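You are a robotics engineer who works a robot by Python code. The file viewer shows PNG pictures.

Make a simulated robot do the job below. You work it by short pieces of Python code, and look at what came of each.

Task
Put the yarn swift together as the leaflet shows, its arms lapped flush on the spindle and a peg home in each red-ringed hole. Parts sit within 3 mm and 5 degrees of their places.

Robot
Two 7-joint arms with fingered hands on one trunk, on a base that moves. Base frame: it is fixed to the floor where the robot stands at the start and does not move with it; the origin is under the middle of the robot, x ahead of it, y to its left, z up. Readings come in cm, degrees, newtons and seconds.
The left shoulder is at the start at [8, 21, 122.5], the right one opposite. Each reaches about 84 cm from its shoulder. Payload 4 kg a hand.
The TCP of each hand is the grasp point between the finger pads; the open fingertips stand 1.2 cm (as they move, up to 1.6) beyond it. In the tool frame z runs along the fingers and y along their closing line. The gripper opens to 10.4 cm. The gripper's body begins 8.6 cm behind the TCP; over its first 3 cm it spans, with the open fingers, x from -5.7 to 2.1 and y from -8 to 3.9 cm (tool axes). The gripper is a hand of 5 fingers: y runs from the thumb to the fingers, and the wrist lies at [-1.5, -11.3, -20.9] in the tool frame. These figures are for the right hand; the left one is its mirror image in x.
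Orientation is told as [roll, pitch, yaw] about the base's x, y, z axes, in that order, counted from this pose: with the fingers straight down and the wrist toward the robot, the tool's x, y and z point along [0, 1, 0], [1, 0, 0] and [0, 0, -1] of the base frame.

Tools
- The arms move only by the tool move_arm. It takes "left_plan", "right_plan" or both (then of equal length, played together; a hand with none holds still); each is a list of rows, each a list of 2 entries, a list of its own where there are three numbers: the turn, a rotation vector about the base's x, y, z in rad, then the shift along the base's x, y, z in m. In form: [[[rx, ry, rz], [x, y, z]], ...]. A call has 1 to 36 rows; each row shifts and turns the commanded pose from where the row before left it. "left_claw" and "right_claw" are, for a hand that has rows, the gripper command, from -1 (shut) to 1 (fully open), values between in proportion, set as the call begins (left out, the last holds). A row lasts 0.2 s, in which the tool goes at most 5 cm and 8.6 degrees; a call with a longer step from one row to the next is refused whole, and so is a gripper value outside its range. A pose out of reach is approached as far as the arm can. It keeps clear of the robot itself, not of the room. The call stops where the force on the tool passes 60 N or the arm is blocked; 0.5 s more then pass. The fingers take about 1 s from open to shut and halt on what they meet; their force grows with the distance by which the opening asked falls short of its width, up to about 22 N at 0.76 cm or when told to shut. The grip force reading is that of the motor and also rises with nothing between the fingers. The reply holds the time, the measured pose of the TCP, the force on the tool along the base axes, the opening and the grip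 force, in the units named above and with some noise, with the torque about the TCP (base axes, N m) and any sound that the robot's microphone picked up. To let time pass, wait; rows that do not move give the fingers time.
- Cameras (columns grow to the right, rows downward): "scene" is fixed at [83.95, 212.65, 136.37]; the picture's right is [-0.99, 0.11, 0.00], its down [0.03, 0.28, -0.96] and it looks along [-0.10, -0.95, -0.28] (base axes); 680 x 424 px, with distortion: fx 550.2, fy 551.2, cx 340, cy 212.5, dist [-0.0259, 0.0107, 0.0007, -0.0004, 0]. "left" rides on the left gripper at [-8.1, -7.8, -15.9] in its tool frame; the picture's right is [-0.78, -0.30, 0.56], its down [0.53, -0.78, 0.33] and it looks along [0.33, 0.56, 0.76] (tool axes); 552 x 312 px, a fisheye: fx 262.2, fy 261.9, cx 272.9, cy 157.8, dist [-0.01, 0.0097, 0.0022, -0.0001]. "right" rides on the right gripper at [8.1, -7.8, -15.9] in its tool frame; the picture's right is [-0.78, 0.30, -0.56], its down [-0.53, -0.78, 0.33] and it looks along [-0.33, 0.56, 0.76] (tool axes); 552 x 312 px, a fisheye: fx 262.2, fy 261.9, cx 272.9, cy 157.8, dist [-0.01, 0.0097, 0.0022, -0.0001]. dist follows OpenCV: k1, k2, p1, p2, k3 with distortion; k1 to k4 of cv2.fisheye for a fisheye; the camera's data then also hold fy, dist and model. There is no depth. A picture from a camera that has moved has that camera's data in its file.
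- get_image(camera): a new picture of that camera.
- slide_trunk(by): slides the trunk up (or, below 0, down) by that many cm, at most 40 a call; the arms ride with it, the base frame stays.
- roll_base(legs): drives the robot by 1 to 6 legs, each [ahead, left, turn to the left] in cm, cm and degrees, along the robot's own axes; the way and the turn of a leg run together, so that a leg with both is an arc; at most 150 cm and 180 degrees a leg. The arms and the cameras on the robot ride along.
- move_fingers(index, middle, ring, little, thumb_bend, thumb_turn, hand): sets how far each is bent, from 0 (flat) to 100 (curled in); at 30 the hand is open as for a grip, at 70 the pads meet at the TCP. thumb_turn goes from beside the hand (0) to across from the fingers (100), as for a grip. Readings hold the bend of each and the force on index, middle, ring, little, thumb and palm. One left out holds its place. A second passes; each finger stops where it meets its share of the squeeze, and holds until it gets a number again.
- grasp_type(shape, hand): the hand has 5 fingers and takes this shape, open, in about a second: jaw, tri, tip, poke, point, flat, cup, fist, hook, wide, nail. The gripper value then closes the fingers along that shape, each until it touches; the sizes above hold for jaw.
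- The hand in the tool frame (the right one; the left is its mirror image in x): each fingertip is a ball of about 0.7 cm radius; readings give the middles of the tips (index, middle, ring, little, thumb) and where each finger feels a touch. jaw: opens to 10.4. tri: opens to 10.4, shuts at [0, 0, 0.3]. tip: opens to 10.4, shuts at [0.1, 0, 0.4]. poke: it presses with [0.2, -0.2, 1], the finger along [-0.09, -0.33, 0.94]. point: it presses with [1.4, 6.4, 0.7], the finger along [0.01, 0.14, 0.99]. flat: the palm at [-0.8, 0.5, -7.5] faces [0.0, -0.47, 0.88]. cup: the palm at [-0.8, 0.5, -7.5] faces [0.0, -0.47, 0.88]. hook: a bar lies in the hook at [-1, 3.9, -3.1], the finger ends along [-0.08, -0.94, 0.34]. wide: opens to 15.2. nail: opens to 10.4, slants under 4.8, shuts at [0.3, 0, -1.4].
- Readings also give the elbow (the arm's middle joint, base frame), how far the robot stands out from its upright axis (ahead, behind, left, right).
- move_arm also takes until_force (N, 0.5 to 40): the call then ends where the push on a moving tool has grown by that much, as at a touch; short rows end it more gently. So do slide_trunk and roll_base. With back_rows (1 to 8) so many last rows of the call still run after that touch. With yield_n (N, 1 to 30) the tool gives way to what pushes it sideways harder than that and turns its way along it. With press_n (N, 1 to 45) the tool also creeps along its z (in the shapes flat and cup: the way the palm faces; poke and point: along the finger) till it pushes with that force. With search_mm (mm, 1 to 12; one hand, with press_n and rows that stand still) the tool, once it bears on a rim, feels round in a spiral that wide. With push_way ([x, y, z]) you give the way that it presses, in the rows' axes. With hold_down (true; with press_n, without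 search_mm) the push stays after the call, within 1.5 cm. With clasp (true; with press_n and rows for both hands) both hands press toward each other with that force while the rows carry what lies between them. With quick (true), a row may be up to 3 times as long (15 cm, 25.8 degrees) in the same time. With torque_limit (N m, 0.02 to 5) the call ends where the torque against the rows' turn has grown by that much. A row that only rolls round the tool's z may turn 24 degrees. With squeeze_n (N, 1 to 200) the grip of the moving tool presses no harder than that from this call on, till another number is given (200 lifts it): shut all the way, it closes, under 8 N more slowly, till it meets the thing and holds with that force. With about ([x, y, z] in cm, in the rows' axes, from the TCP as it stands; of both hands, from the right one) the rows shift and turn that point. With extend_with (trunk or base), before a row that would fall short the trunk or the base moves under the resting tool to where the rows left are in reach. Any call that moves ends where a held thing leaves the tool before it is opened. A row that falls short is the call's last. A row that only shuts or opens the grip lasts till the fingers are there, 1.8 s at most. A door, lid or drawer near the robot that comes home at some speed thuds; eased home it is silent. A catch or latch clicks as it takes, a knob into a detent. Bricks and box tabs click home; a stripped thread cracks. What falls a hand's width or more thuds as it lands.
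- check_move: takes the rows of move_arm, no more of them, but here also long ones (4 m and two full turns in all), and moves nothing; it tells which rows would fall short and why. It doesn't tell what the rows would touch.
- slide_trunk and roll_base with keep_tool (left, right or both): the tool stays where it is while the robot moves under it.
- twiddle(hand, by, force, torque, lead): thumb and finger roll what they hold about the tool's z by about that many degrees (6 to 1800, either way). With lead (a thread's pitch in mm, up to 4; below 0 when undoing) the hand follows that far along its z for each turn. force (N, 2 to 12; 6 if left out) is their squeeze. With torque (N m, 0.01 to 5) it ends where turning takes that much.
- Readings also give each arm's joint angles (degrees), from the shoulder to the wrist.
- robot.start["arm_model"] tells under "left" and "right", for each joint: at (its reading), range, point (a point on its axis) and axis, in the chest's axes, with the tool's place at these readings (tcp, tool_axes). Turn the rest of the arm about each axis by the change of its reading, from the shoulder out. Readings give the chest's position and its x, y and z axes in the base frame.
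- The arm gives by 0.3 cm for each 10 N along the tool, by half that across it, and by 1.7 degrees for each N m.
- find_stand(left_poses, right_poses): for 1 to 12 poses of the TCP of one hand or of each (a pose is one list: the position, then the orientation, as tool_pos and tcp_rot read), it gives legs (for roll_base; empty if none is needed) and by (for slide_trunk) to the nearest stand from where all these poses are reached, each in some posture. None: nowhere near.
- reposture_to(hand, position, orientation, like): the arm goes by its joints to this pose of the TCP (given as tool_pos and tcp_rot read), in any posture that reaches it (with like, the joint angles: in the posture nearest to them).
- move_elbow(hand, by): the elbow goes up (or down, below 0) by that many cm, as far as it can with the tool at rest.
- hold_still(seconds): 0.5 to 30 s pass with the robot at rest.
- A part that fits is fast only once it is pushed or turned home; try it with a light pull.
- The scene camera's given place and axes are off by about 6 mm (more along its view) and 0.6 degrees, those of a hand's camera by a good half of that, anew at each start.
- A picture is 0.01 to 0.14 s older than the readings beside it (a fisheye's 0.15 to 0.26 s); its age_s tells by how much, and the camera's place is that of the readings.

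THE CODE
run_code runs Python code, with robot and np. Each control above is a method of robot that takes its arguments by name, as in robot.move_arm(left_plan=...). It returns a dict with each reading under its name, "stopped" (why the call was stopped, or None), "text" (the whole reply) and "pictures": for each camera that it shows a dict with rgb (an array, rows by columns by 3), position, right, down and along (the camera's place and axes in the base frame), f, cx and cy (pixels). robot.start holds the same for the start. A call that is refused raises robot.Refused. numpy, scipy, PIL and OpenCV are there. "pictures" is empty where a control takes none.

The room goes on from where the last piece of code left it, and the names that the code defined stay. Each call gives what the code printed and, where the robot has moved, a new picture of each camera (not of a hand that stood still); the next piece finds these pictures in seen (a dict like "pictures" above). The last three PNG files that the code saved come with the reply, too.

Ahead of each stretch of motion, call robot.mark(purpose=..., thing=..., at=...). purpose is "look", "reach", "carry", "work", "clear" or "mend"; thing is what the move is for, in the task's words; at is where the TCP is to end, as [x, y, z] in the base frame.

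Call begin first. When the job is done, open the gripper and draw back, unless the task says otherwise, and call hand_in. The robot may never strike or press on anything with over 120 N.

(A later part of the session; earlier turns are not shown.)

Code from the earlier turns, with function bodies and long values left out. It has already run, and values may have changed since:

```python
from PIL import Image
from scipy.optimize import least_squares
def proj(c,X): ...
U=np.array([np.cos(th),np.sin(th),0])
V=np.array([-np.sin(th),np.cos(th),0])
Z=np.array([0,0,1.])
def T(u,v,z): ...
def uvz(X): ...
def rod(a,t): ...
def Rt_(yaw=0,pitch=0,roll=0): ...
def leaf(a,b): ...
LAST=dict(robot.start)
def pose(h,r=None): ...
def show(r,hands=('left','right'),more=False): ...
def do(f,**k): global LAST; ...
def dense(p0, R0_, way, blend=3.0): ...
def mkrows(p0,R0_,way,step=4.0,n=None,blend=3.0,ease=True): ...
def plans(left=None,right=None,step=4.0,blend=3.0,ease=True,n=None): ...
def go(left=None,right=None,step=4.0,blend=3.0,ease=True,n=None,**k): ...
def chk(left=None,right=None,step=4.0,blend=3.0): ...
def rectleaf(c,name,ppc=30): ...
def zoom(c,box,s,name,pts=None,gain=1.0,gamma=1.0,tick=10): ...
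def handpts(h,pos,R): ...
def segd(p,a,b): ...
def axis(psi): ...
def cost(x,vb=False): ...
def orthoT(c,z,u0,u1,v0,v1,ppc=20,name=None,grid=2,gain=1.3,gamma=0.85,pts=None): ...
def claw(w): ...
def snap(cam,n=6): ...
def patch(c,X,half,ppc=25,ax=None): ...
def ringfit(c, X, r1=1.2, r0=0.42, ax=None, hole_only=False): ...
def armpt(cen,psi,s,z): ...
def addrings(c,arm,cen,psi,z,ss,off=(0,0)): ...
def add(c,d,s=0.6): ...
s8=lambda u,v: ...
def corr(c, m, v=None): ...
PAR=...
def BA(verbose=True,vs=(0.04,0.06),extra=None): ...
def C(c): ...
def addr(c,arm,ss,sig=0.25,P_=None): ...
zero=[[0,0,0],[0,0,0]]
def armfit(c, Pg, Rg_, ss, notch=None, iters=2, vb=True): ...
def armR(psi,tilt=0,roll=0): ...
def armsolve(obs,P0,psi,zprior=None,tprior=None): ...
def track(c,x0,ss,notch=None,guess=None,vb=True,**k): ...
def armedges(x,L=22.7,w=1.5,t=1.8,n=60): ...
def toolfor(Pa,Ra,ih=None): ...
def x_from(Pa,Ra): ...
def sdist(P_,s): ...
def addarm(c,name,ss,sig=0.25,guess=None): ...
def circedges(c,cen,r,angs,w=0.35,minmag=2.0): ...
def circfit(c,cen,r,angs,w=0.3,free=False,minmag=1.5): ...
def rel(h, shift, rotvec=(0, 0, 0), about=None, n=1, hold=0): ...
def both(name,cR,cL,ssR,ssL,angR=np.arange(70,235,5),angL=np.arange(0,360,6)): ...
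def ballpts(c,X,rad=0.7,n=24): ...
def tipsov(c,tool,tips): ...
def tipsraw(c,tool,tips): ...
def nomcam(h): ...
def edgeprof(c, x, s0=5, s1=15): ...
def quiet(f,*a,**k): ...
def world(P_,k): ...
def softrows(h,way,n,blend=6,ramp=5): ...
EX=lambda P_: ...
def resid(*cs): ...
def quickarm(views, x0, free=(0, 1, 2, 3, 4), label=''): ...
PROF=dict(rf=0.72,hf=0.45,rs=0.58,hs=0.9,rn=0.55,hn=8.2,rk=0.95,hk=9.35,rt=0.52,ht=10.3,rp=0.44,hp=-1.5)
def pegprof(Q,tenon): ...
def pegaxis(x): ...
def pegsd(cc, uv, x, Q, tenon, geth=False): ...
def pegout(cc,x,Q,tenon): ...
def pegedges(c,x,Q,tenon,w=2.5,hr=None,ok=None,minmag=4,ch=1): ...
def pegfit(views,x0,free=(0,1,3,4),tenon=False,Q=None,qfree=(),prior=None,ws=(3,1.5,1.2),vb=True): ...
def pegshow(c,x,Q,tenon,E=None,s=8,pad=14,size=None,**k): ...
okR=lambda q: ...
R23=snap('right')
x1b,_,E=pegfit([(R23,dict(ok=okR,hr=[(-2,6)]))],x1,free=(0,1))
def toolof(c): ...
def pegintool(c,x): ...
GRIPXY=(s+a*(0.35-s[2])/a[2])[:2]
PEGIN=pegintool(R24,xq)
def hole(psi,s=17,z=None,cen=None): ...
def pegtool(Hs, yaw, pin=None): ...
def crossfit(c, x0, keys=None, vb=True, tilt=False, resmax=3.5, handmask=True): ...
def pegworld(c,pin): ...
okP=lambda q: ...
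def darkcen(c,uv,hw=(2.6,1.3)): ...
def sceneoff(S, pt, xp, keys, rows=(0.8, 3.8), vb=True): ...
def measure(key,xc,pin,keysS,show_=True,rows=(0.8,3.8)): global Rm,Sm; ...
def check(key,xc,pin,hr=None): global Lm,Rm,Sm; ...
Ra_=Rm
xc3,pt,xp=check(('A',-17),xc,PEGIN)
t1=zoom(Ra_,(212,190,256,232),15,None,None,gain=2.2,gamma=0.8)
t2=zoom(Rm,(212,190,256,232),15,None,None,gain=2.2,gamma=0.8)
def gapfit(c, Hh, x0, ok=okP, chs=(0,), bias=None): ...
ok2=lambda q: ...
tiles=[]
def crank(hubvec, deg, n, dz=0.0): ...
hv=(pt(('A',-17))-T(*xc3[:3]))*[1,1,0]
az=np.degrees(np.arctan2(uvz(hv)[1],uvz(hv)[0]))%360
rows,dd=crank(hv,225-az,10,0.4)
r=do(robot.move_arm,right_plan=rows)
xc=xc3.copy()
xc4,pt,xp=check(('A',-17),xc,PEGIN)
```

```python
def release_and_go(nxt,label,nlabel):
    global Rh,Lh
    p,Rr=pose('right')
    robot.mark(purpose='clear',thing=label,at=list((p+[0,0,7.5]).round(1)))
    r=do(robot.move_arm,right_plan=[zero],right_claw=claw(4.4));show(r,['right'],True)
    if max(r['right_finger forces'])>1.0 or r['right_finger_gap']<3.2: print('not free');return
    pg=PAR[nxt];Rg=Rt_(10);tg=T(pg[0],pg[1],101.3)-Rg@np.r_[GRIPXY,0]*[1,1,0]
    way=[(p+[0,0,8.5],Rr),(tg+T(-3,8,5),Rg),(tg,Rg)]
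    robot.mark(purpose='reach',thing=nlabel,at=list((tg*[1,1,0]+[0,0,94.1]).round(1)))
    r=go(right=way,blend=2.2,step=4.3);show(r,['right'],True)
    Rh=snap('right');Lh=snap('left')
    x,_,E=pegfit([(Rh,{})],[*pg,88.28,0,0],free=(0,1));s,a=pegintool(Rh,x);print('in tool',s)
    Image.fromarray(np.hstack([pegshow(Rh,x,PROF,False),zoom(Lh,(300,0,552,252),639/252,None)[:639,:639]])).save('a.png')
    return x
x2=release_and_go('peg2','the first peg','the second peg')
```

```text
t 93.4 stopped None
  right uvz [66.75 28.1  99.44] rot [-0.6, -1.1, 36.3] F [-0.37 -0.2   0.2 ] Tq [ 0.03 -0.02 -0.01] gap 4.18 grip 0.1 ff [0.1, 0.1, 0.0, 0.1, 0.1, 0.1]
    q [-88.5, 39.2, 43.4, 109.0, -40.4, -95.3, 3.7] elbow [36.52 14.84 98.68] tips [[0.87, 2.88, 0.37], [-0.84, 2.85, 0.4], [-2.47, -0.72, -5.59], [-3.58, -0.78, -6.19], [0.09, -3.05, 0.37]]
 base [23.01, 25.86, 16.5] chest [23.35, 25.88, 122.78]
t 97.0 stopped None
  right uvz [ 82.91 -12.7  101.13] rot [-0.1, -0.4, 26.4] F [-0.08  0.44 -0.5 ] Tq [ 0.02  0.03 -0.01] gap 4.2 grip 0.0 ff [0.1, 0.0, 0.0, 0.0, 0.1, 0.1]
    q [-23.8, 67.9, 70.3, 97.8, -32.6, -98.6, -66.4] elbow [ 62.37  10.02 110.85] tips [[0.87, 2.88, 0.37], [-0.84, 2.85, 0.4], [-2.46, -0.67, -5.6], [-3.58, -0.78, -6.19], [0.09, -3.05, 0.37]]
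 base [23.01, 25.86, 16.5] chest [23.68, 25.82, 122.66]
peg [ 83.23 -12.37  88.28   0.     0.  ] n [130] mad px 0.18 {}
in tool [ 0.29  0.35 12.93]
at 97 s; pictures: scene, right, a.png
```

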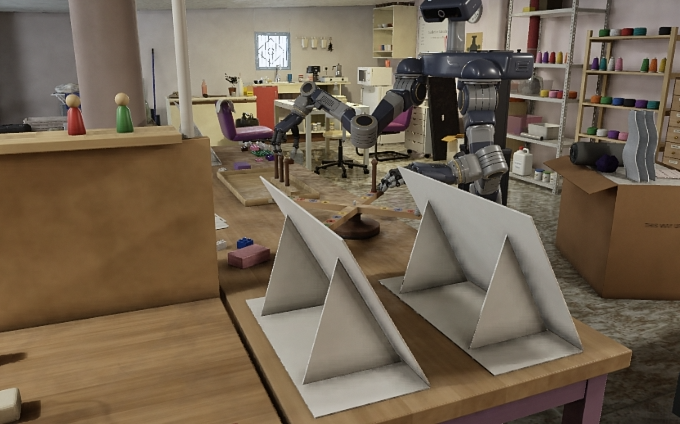

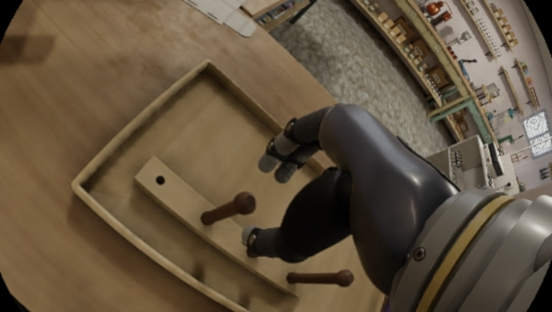

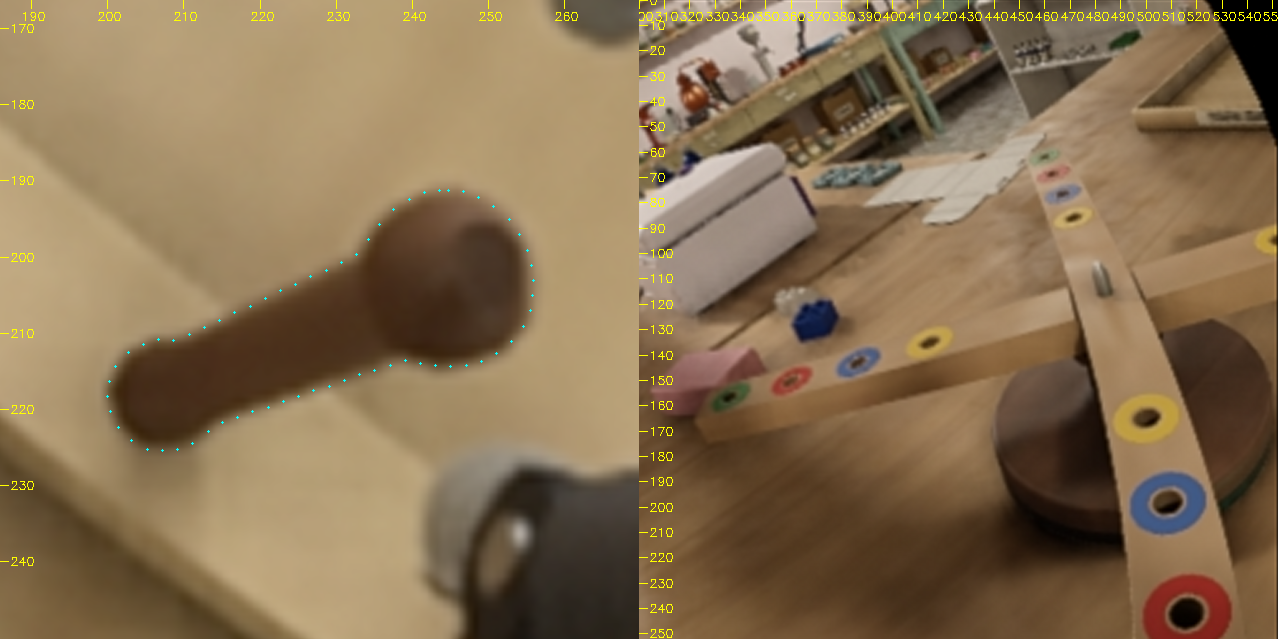

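```python
def grab(x,c):
    global Rg1,Rg2,PEGIN
    p,Rr=toolof(c);G=T(x[0],x[1],x[2]+5.35);d=G-(p+Rr@np.r_[GRIPXY,0.35]);print('move',uvz(d))
    pm,Rm_=pose('right')
    r=go(right=[(pm+d*[1,1,0.3],Rm_),(pm+d,Rm_)],step=2.2,right_claw=claw(3.2));show(r,['right'])
    Rg1=snap('right');x,_,E=pegfit([(Rg1,dict(ok=okR,hr=[(-2,6)]))],x,free=(0,1))
    p,Rr=toolof(Rg1);d=T(x[0],x[1],x[2]+5.35)-(p+Rr@np.r_[GRIPXY,0.35]);print('left over',uvz(d));d[2]=0
    rows=(rel('right',d) if np.linalg.norm(d)>0.1 else [zero])+[zero]*5
    r=do(robot.move_arm,right_plan=rows,right_claw=-1,squeeze_n=11);show(r,['right'],True)
    if r['right_finger forces'][4]<7: r=do(robot.hold_still,seconds=0.5);show(r,['right'],True)
    Rg2=snap('right');x,_,E=pegfit([(Rg2,dict(ok=okR))],x,free=(0,1,3,4),prior=lambda z:z[3:]/1.5)
    PEGIN=pegintool(Rg2,x);print(PEGIN)
    zoom(Rg2,(210,150,320,250),7,'a.png',pegout(C(Rg2),x,PROF,False)[0][::2],gain=1.8,gamma=0.8)
    return x
x2=grab(x2,Rh)
xc,pt=crossfit(Lh,xc4[:5]);print(uvz(pt(('B',-17))))
```

```text
move [ 0.09  0.24 -7.23]
t 98.5 stopped None
  right uvz [ 83.11 -12.34  94.07] rot [-0.1, -0.1, 26.6] F [ 0.53  0.37 -0.5 ] Tq [-0.01 -0.05  0.02] gap 3.01 grip 0.0 ff [0.0, 0.1, 0.0, 0.0, 0.0, 0.0]
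peg [ 83.33 -12.25  88.28   0.     0.  ] n [66] mad px 0.12 {}
left over [-0.11 -0.16 -0.16]
t 100.1 stopped None
  right uvz [ 82.94 -12.53  94.  ] rot [-0.1, -0.3, 26.5] F [-0.96 -0.76 -0.2 ] Tq [-0.03 -0.02  0.02] gap 0.46 grip 10.9 ff [5.5, 6.0, 0.1, 0.0, 10.1, 0.0]
    q [-27.0, 59.6, 78.1, 96.0, -24.9, -90.0, -68.0] elbow [ 59.7   10.09 107.09] tips [[0.92, 0.93, 0.41], [-0.83, 0.93, 0.3], [-2.53, -0.72, -5.84], [-3.57, -0.8, -6.54], [0.01, -1.1, 0.24]]
 base [23.01, 25.86, 16.5] chest [23.6, 25.82, 122.77]
peg [ 83.3  -12.4   88.28   0.15   0.12] n [60] mad px 0.11 {}
(array([-0.03,  0.21,  5.74]), array([-0.  ,  0.01, -1.  ]))
cross [ 78.78  40.15  93.82 -44.63  46.72   0.13  -0.08] n ['A17', 'A13', 'A9', 'B17', 'B13', 'B9', 'B-13', 'B-17'] rms 0.12
[91.11 28.53 93.85]
at 100 s; pictures: scene, right, a.png
```

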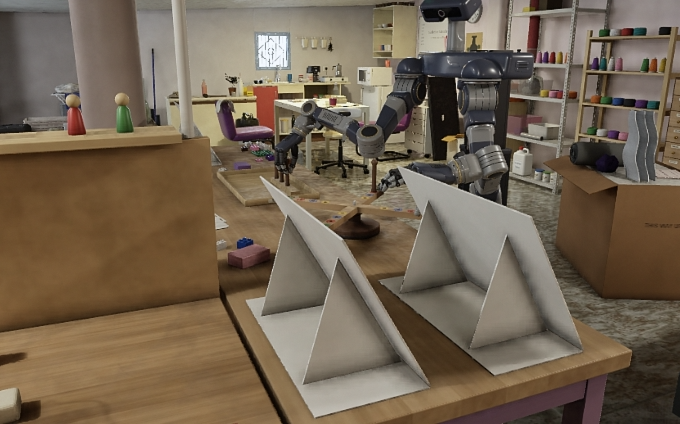

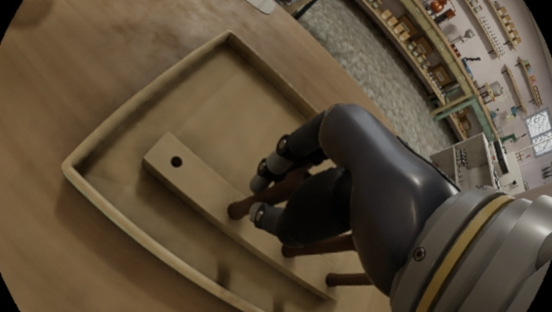

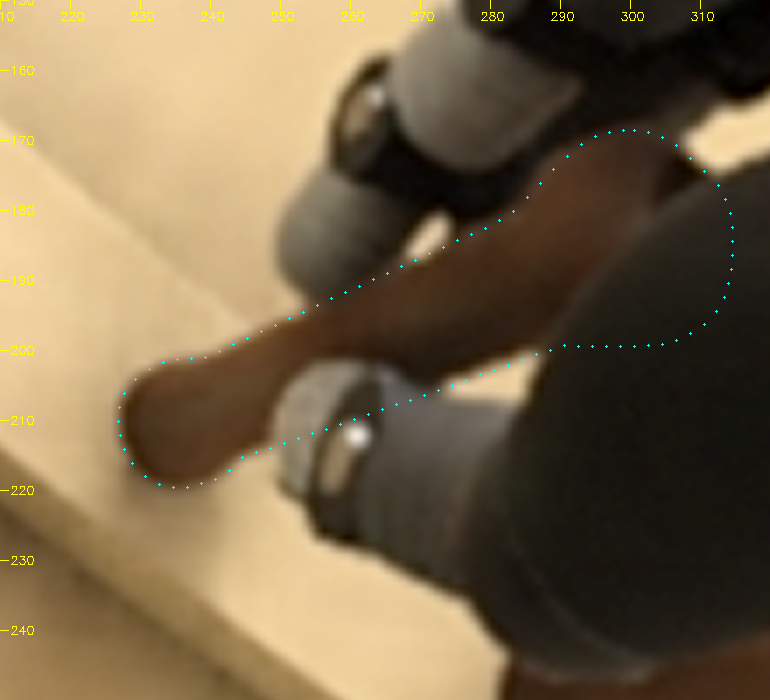

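```python
def carry(key,xc,label,yaw=25):
    psi=xc[3] if key[0]=='A' else xc[4];Hh=hole(psi,key[1]);hov=pegtool(Hh+[0,0,2.4],yaw);p,Rr=pose('right')
    way=[(p+[0,0,4.2],Rr),(p+T(1.5,8,8.5),Rr),(hov[0]+T(-0.7,-4,1.2),hov[1]),hov]
    robot.mark(purpose='carry',thing=label,at=list((hov[0]-[0,0,2.4]).round(1)))
    L=np.linalg.norm(hov[0]-p)+8;r=do(robot.move_arm,right_plan=softrows('right',way,int(L/4.2)+6,blend=2.0,ramp=4));show(r,['right'],True)
def shifted(c,d):
    e=dict(c);e['position']=np.array(c['position'])+d;return e
def measure2(key,xc,pin):
    global Rm,Lm,Sm,Lsh
    Rm=snap('right');Lm=snap('left',8);Sm=snap('scene',5)
    xr,pt=crossfit(Rm,xc[:5]);xl,ptl=crossfit(Lm,xc[:5]);Hh=pt(key);print('left sees hole at',uvz(ptl(key)-Hh))
    Lsh=shifted(Lm,Hh-ptl(key));x0=pegworld(Rm,pin)
    xp,_,E=pegfit([(Rm,dict(ok=okP))],x0,tenon=True,prior=lambda z:(z[3:]-x0[3:])/0.7)
    tip=lambda x:T(*x[:3])+pegaxis(x)*PROF['hp'];print('right only: off',uvz(Hh-tip(xp)))
    xq,_,E=pegfit([(Rm,dict(ok=okP)),(Lsh,dict(hr=[(-2,4.0)]))],xp,free=(0,1,2,3,4),tenon=True,prior=lambda z:np.r_[(z[3:]-x0[3:])/1.0,(z[2]-x0[2])/0.2])
    print('both: off',uvz(Hh-tip(xq)))
    q=proj(C(Lsh),Hh);s=proj(C(Sm),Hh)
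    t1=zoom(Rm,(205,180,265,240),8,None,np.r_[pegout(C(Rm),xq,PROF,True)[0][::2],[proj(C(Rm),Hh)]],gain=1.6,gamma=0.8)
    t2=zoom(Lm,(q[0]-28,q[1]-45,q[0]+22,q[1]+15),8,None,np.r_[pegout(C(Lsh),xq,PROF,True)[0][::2],[q]],gain=1.2)
    t3=zoom(Sm,(s[0]-15,s[1]-27,s[0]+15,s[1]+8),13.72,None,np.r_[pegout(C(Sm),xq,PROF,True)[0][::2],[s]],gain=1.4)
    Image.fromarray(np.hstack([t1[:479],t2[:479],t3[:479]])).save('a.png')
    return xr,pt,xq,Hh-tip(xq),Hh-tip(xp)
carry(('B',-17),xc,'the second peg')
xc,pt,xp,off,off1=measure2(('B',-17),xc,PEGIN)
```

```text
max step 3.265410311728449 1.6474032030944112
t 104.0 stopped None
  right uvz [ 91.12  28.75 101.94] rot [0.1, -0.6, 41.2] F [-0.11 -0.38 -0.2 ] Tq [-0.01 -0.02  0.01] gap 0.51 grip 11.2 ff [9.4, 11.7, 0.0, 0.0, 11.0, 0.0]
    q [-55.6, 73.9, 59.1, 59.7, -46.7, -70.9, -19.9] elbow [ 52.46  21.36 113.67] tips [[0.85, 0.68, 0.42], [-0.84, 0.87, 0.44], [-2.48, -0.57, -6.65], [-3.72, -0.47, -7.06], [-0.02, -1.11, 0.17]]
 base [23.01, 25.86, 16.5] chest [23.68, 26.03, 122.7]
cross [ 79.15  40.57  93.85 -44.68  46.77   0.17   0.09] n ['A21', 'A17', 'A13', 'A9', 'A-9', 'B-9', 'B-13'] rms 0.06
cross [ 78.78  40.12  93.84 -44.74  46.69   0.12   0.01] n ['A17', 'A13', 'A9', 'B17', 'B13', 'B9', 'B-13', 'B-17'] rms 0.09
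left sees hole at [-0.38 -0.47  0.01]
peg [91.06 28.95 96.2  -0.11 -0.14] n [50] mad px 0.11 {}
right only: off [ 0.42  0.01 -0.88]
peg [90.98 28.97 96.34  2.32 -0.77] n [48, 68] mad px 0.12 {}
both: off [ 0.57 -0.02 -1.01]
at 104 s; pictures: scene, right, a.png
```

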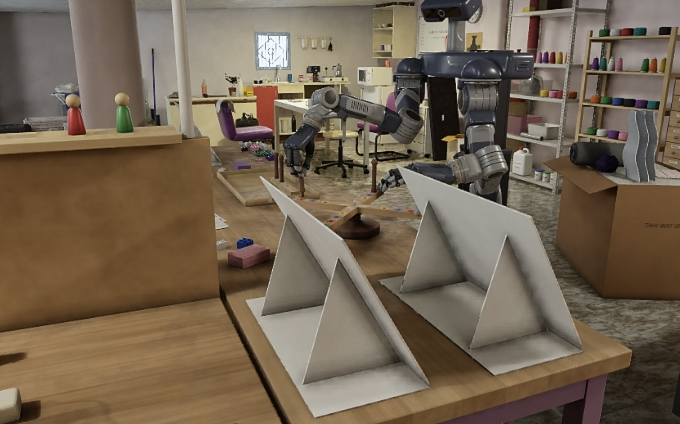

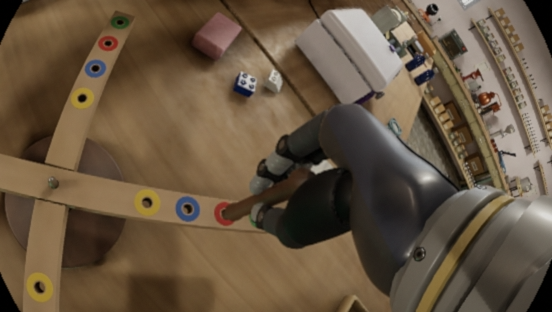

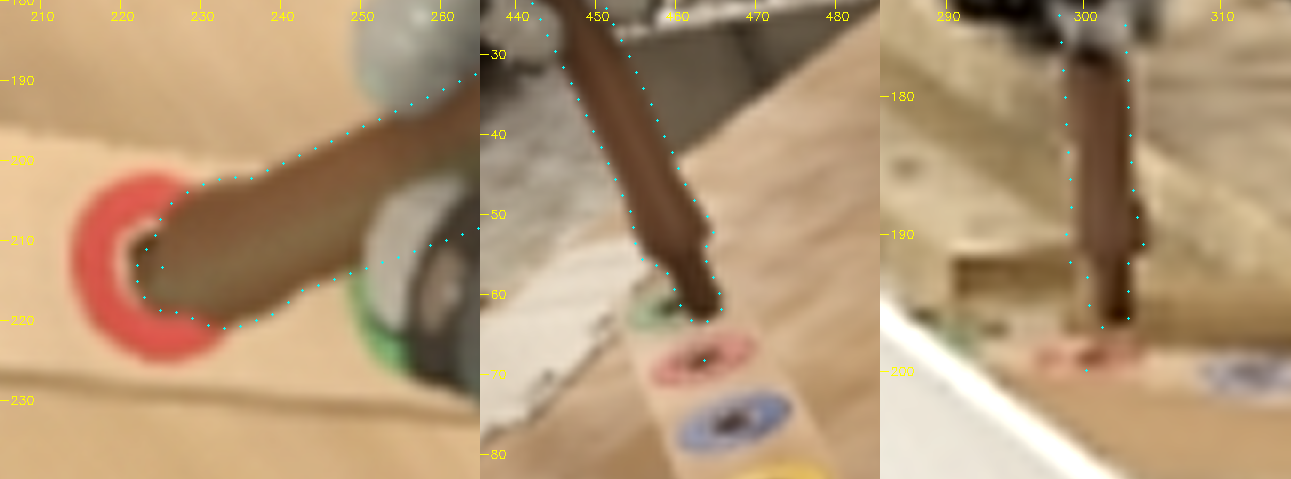

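```python
def correct(xp,off,gap=0.3):
    tip=T(*xp[:3])+pegaxis(xp)*PROF['hp'];p,_=toolof(Rm);pm,_=pose('right')
    rv=np.cross(pegaxis(xp),Z);d=off+[0,0,gap]
    return rel('right',d,rv,tip+(pm-p),2)
PEGIN=pegintool(Rm,xp)
r=do(robot.move_arm,right_plan=correct(xp,off));show(r,['right'])
xc,pt,xp,off,off1=measure2(('B',-17),xc,PEGIN)
```

```text
t 104.9 stopped None
  right uvz [ 91.31  28.82 101.35] rot [-1.4, -2.4, 41.6] F [ 0.18 -0.78 -0.8 ] Tq [0.02 0.03 0.  ] gap 0.31 grip 11.6 ff [9.3, 11.0, 0.0, 0.0, 10.6, 0.1]
cross [ 79.11  40.23  93.86 -44.64  46.82   0.5    0.06] n ['A21', 'A17', 'A13', 'A9', 'A-9', 'B-9', 'B-13'] rms 0.06
cross [ 78.79  40.14  93.82 -44.61  46.75   0.18  -0.07] n ['A17', 'A13', 'A9', 'B17', 'B13', 'B9', 'B-13'] rms 0.07
left sees hole at [-0.33 -0.11  0.01]
peg [91.31 29.04 95.67  0.11 -1.32] n [51] mad px 0.13 {}
right only: off [ 0.16 -0.43 -0.34]
peg [91.3  29.04 95.7   1.67 -1.74] n [50, 67] mad px 0.13 {}
both: off [ 0.21 -0.45 -0.36]
at 105 s; pictures: scene, right, a.png
```

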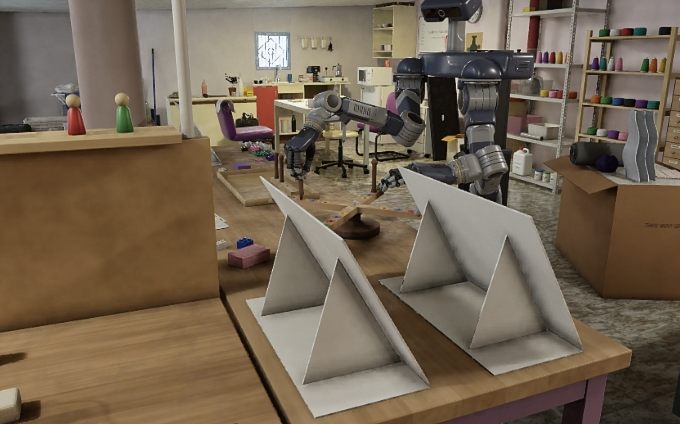

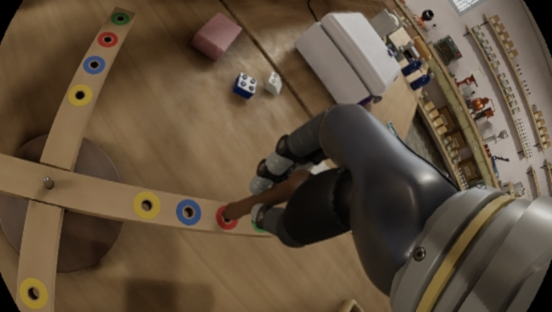

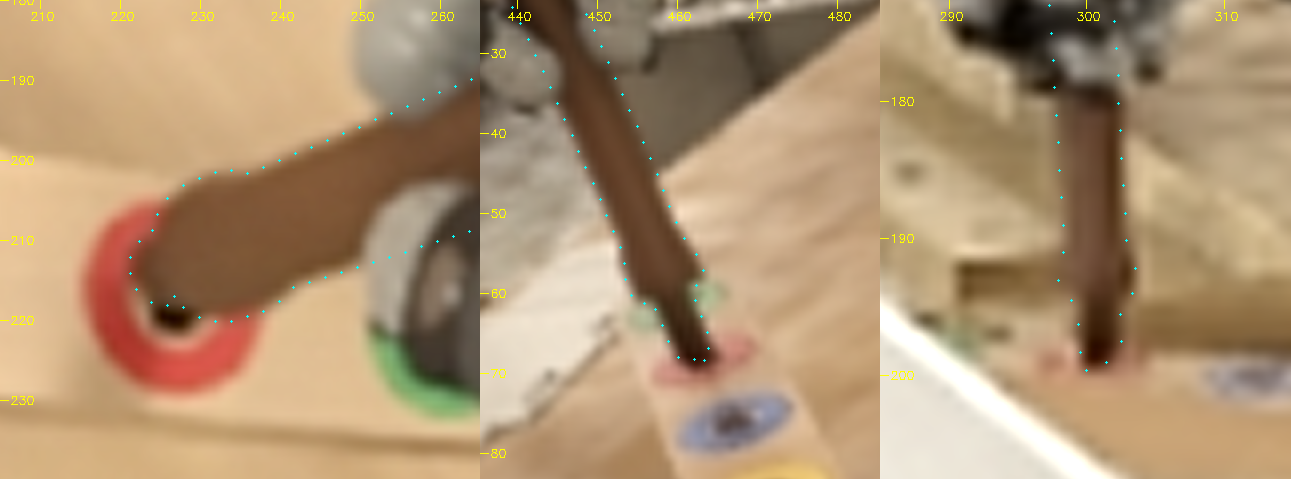

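```python
def measure3(key,xc,pin,img=True):
    global Rm,Lm,Sm,Lsh,Ssh
    Rm=snap('right');Lm=snap('left',8);Sm=snap('scene',5)
    xr,pt=crossfit(Rm,xc[:5],vb=False);xl,ptl=crossfit(Lm,xc[:5],vb=False);Hh=pt(key);print('cross',xr,'left sees hole at',uvz(ptl(key)-Hh))
    Lsh=shifted(Lm,Hh-ptl(key));x0=pegworld(Rm,pin)
    cc=C(Sm);ks=[(key[0],int(np.sign(key[1]))*s) for s in(9,13)];dh=np.mean([darkcen(Sm,proj(cc,pt(k)))-proj(cc,pt(k)) for k in ks],0)
    Ssh=dict(Sm);Ssh['cx']=Sm['cx']+dh[0];Ssh['cy']=Sm['cy']+dh[1];print('scene shift',dh)
    xp,_,E=pegfit([(Rm,dict(ok=okP))],x0,tenon=True,prior=lambda z:(z[3:]-x0[3:])/0.7,vb=False)
    tip=lambda x:T(*x[:3])+pegaxis(x)*PROF['hp'];print('right only: off',uvz(Hh-tip(xp)))
    xq,_,E=pegfit([(Rm,dict(ok=okP)),(Lsh,dict(hr=[(-2,4.0)])),(Ssh,dict(hr=[(-1.3,4.0)]))],xp,free=(0,1,2,3,4),tenon=True,prior=lambda z:np.r_[(z[3:]-x0[3:])/1.0,(z[2]-x0[2])/0.2],ws=(2,1.3,1.2))
    print('all: off',uvz(Hh-tip(xq)))
    q=proj(C(Lsh),Hh);s=proj(C(Ssh),Hh)
    t1=zoom(Rm,(205,180,265,240),8,None,np.r_[pegout(C(Rm),xq,PROF,True)[0][::2],[proj(C(Rm),Hh)]],gain=1.6,gamma=0.8)
    t2=zoom(Lm,(q[0]-28,q[1]-45,q[0]+22,q[1]+15),8,None,np.r_[pegout(C(Lsh),xq,PROF,True)[0][::2],[q]],gain=1.2)
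    t3=zoom(Sm,(s[0]-15,s[1]-27,s[0]+15,s[1]+8),13.72,None,np.r_[pegout(C(Ssh),xq,PROF,True)[0][::2],[s]],gain=1.4)
    Image.fromarray(np.hstack([t1[:479],t2[:479],t3[:479]])).save('a.png')
    return xr,pt,xq,Hh-tip(xq)
xc,pt,xp,off=measure3(('B',-17),xc,PEGIN);PEGIN=pegintool(Rm,xp)
r=do(robot.move_arm,right_plan=correct(xp,off,0.3)+[zero]*2);show(r,['right'],True)
xc,pt,xp,off=measure3(('B',-17),xc,PEGIN)
```

```text
cross [ 79.11  40.23  93.85 -44.64  46.82   0.5    0.06] left sees hole at [-0.33 -0.11  0.01]
scene shift [ 1.16 -1.68]
right only: off [ 0.16 -0.44 -0.34]
peg [91.31 29.04 95.66  1.98 -1.84] n [51, 68, 34] mad px 0.18 {}
all: off [ 0.2  -0.45 -0.33]
t 105.7 stopped None
  right uvz [ 91.13  28.5  101.41] rot [-3.8, -3.2, 41.6] F [-0.68  0.51 -0.2 ] Tq [0.01 0.02 0.02] gap 0.31 grip 10.9 ff [9.1, 10.8, 0.1, 0.1, 10.8, 0.0]
    q [-57.6, 71.0, 57.7, 62.1, -46.9, -67.8, -20.6] elbow [ 51.14  21.51 111.94] tips [[0.85, 0.68, 0.42], [-0.84, 0.87, 0.44], [-2.48, -0.57, -6.65], [-3.72, -0.47, -7.06], [-0.09, -1.13, 0.26]]
 base [23.01, 25.86, 16.5] chest [23.66, 26.03, 122.7]
cross [ 78.98  40.29  93.84 -44.68  46.8   -0.05  -0.01] left sees hole at [-0.19 -0.17 -0.  ]
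scene shift [ 0.88 -1.7 ]
right only: off [-0.25 -0.11 -0.17]
peg [91.58 28.77 95.46 -0.08 -0.88] n [51, 69, 36] mad px 0.18 {}
all: off [-0.25 -0.1  -0.12]
at 106 s; pictures: scene, a.png
```

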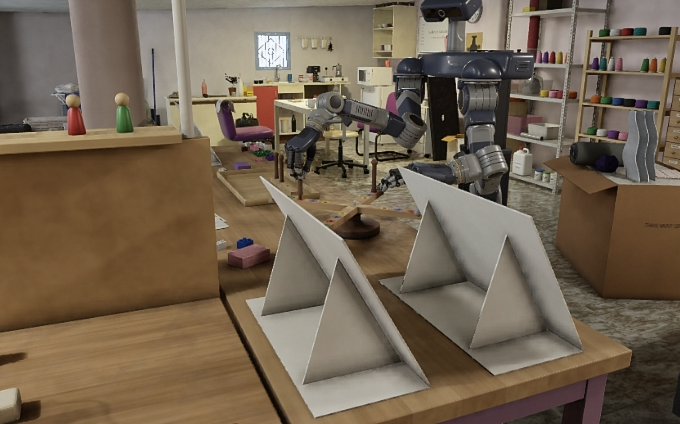

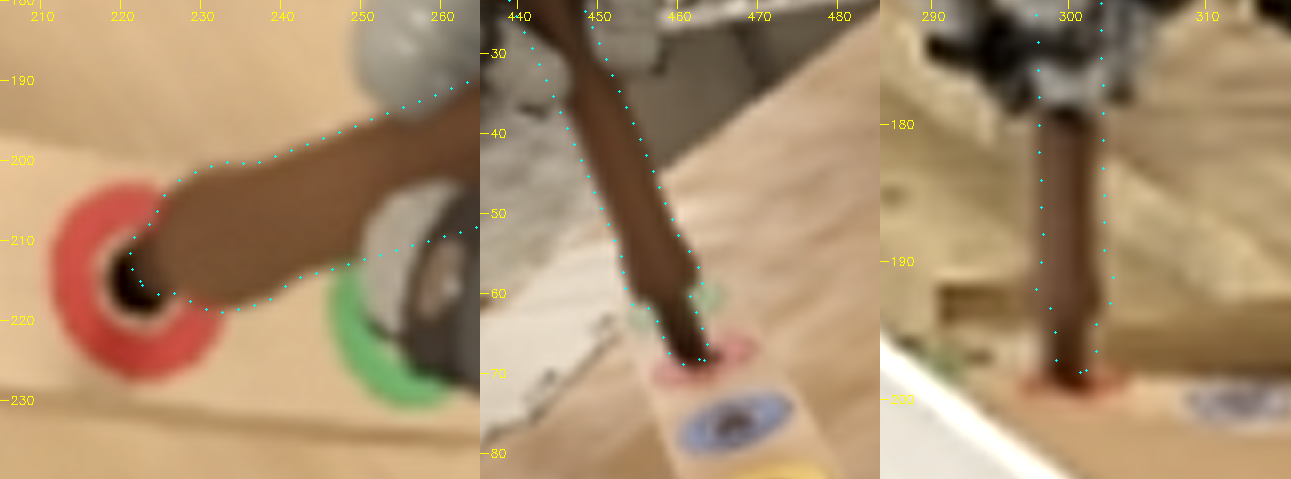

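```python
PEGIN=pegintool(Rm,xp)
def insert(d,down):
    rows=rel('right',d)+[zero]+rel('right',[0,0,-down],n=8)+[zero]
    r=do(robot.move_arm,right_plan=rows,until_force=2.2);show(r,['right'],True)
def check2(key,xc,pin):
    global Rm,Lm,Sm
    Rm=snap('right');Lm=snap('left',8);Sm=snap('scene',5)
    xr,pt=crossfit(Rm,xc[:5],tilt=True);xl,ptl=crossfit(Lm,xc[:5],tilt=True);Hh=pt(key);x0=pegworld(Rm,pin);print('hole',uvz(Hh),'shoulder by hand',x0)
    gapfit(Rm,Hh,np.r_[uvz(Hh)+[0,0,0.1],0,0],ok2)
    q=proj(C(Lm),ptl(key));s=proj(C(Sm),Hh)
    t1=zoom(Rm,(205,180,265,240),8,None,None,gain=1.6,gamma=0.8)
    t2=zoom(Lm,(q[0]-28,q[1]-45,q[0]+22,q[1]+15),8,None,None,gain=1.2)
    t3=zoom(Sm,(s[0]-15,s[1]-27,s[0]+15,s[1]+8),13.72,None,None,gain=1.4)
    Image.fromarray(np.hstack([t1[:479],t2[:479],t3[:479]])).save('a.png');return xr,pt
robot.mark(purpose='carry',thing='the second peg, into its red-ringed hole',at=list((pose('right')[0]+[0,0,-1.7]).round(1)))
insert(T(-0.21,-0.1,0.03),1.75)
xc2,pt=check2(('B',-17),xc,PEGIN)
```

```text
t 108.1 stopped None
  right uvz [90.98 28.53 99.68] rot [-4.0, -3.1, 41.7] F [-0.62 -0.34 -0.1 ] Tq [0.02 0.02 0.01] gap 0.33 grip 10.8 ff [9.2, 9.7, 0.0, 0.0, 10.8, 0.0]
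    q [-58.0, 68.9, 58.2, 62.6, -45.5, -66.4, -20.7] elbow [ 50.76  21.45 110.63] tips [[0.91, 0.84, 0.34], [-0.84, 0.87, 0.44], [-2.48, -0.57, -6.65], [-3.72, -0.47, -7.06], [0.02, -1.08, 0.37]]
 base [23.01, 25.86, 16.5] chest [23.66, 26.03, 122.7]
cross [ 78.93  40.29  93.88 -44.63  46.79   0.14   0.03] n ['A17', 'A13', 'A9', 'B-9', 'B-13'] rms 0.03
cross [ 78.8   40.1   93.81 -44.54  46.64   0.22  -0.13] n ['A21', 'A17', 'A13', 'A9', 'B17', 'B13', 'B9', 'B-13'] rms 0.07
hole [91.27 28.69 93.87] shoulder by hand [91.34 28.62 93.92 -0.1  -1.05]
gap 0.20 +- 0.08 lean [-4.68  0.49] edge bias -0.20 n 73 mad 0.19
at 108 s; pictures: scene, right, a.png
```

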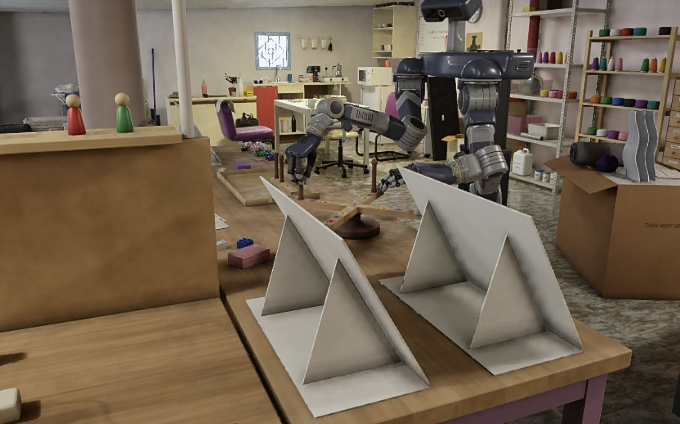

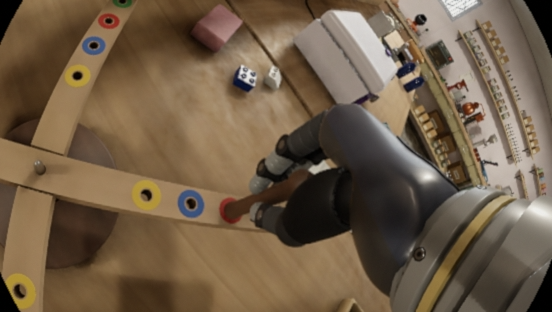

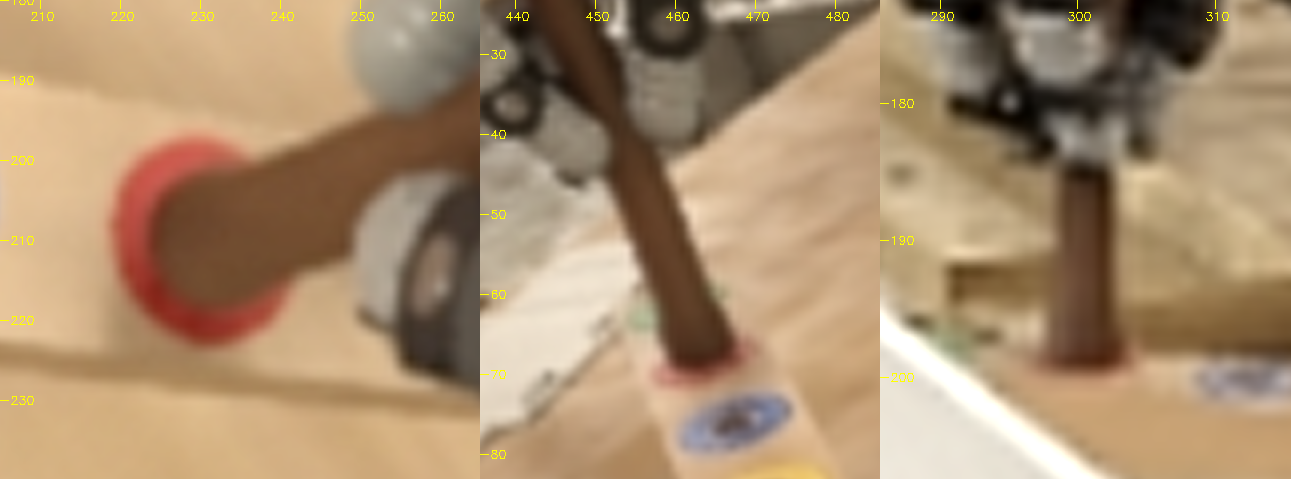

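```python
pl,Rl=pose('left');tp=np.array([pl+Rl@np.array(t) for t in LAST['left_fingertips']]);hub=T(*PAR['sp'][:2],0)
print('left tips r,z',np.linalg.norm((tp-hub)[:,:2],axis=1),tp[:,2])
hv=(pt(('B',-17))-T(*xc2[:3]))*[1,1,0];az=np.degrees(np.arctan2(uvz(hv)[1],uvz(hv)[0]))%360;print(az)
rows,dd=crank(hv,225-az,20,-0.12)
robot.mark(purpose='work',thing='the swift, turned to bring the next red-ringed hole within reach',at=list((pose('right')[0]+dd).round(1)))
r=do(robot.move_arm,right_plan=rows+[zero]);show(r,['right'],True)
xc=xc2.copy();xc[3:5]+=225-az
Rm=snap('right');Lm=snap('left');xc5,pt=crossfit(Rm,xc[:5],tilt=True);xl,ptl=crossfit(Lm,xc[:5],tilt=True)
Image.fromarray(np.hstack([zoom(Rm,(205,180,265,240),8,None,None,gain=1.6,gamma=0.8)[:479],zoom(Lm,(300,0,552,252),1.905,None)[:479]])).save('a.png')
```

```text
left tips r,z [21.87 23.5  25.31 27.13 25.14] [104.66 104.46 104.69 105.88  97.48]
316.7869642629764
t 112.4 stopped None
  right uvz [66.71 28.05 99.45] rot [-4.0, -3.4, 41.6] F [-0.54  0.99  0.7 ] Tq [-0.01 -0.02 -0.01] gap 0.32 grip 11.7 ff [6.5, 6.4, 0.1, 0.1, 9.1, 0.0]
    q [-99.4, 44.9, 57.3, 110.1, -46.5, -86.4, -8.0] elbow [ 32.62  16.89 100.87] tips [[0.88, 0.71, 0.41], [-0.85, 0.64, 0.37], [-2.4, -0.31, -6.54], [-3.72, -0.47, -7.06], [0.06, -0.84, 0.31]]
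 base [23.01, 25.86, 16.5] chest [23.4, 25.85, 122.71]
cross [  78.9    40.31   93.93 -134.54  -45.8     0.03    0.58] n ['A13', 'A9', 'A-9', 'A-13', 'B13', 'B9', 'B-9', 'B-13', 'B-21'] rms 0.19
cross [  78.34   40.4    94.02 -134.33  -46.91   -0.12    0.15] n ['A21', 'A17', 'A13', 'A9', 'B17', 'B13', 'B9'] rms 0.26
at 113 s; pictures: scene, right, a.png
```

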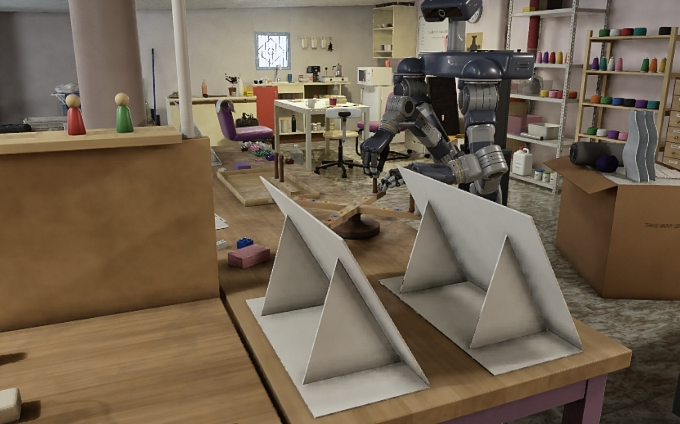

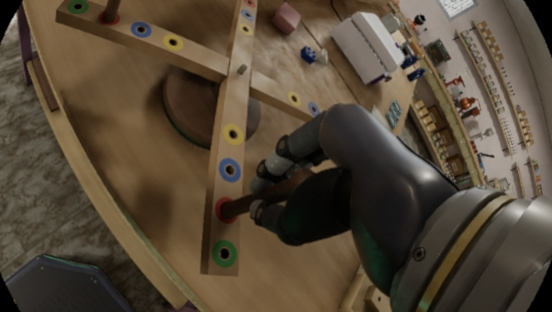

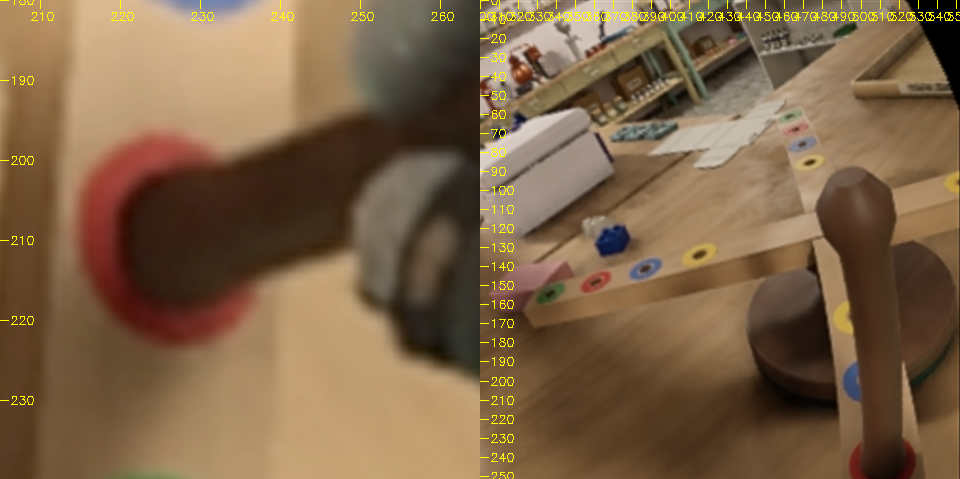

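```python
x3=release_and_go('peg3','the second peg','the third peg')
xc,pt=crossfit(Lh,xc5[:5],tilt=True);Hh=pt(('A',-17));print(uvz(Hh))
x,E=gapfit(Lh,Hh,np.r_[uvz(Hh)+[0,0,0.05],0,0],None)
q=proj(C(Lh),Hh)
Image.fromarray(np.hstack([zoom(Lh,(q[0]-40,q[1]-50,q[0]+40,q[1]+30),8,None,None,gain=1.5)[:639],pegshow(Lh,np.r_[uvz(Hh),x[3:]],PROF,False)])).save('b.png')
```

```text
t 114.1 stopped None
  right uvz [66.71 28.05 99.45] rot [-3.9, -3.4, 41.6] F [ 0.02 -0.63  0.1 ] Tq [ 0.02 -0.04  0.  ] gap 4.37 grip 0.1 ff [0.0, 0.0, 0.0, 0.0, 0.0, 0.0]
    q [-99.4, 44.9, 57.4, 110.1, -46.5, -86.4, -8.1] elbow [ 32.62  16.89 100.87] tips [[0.85, 2.91, 0.47], [-0.83, 2.84, 0.43], [-2.43, -0.69, -5.65], [-3.59, -0.8, -6.17], [-0.02, -2.96, 0.33]]
 base [23.01, 25.86, 16.5] chest [23.39, 25.86, 122.71]
t 117.9 stopped None
  right uvz [ 83.17 -19.34 101.3 ] rot [-0.2, 0.2, 26.7] F [ 0.52 -0.36  0.2 ] Tq [-0.04  0.02 -0.01] gap 4.37 grip 0.1 ff [0.0, 0.0, 0.1, 0.0, 0.0, 0.0]
    q [-13.6, 77.1, 77.2, 90.1, -39.9, -96.0, -77.5] elbow [ 65.61   6.08 115.24] tips [[0.85, 2.91, 0.47], [-0.83, 2.84, 0.43], [-2.43, -0.69, -5.65], [-3.59, -0.8, -6.17], [-0.02, -2.96, 0.33]]
 base [23.01, 25.86, 16.5] chest [23.59, 25.84, 122.53]
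peg [ 83.38 -19.34  88.28   0.     0.  ] n [131] mad px 0.22 {}
in tool [-0.05  0.18 12.95]
cross [  78.35   40.44   94.01 -134.52  -46.78   -0.05   -0.12] n ['A21', 'A17', 'A13', 'A9', 'B17', 'B13', 'B9'] rms 0.19
[66.27 52.32 94.03]
gap -0.54 +- 0.04 lean [ 4.93 -4.16] edge bias 1.02 n 169 mad 0.2
at 118 s; pictures: scene, right, a.png, b.png
```

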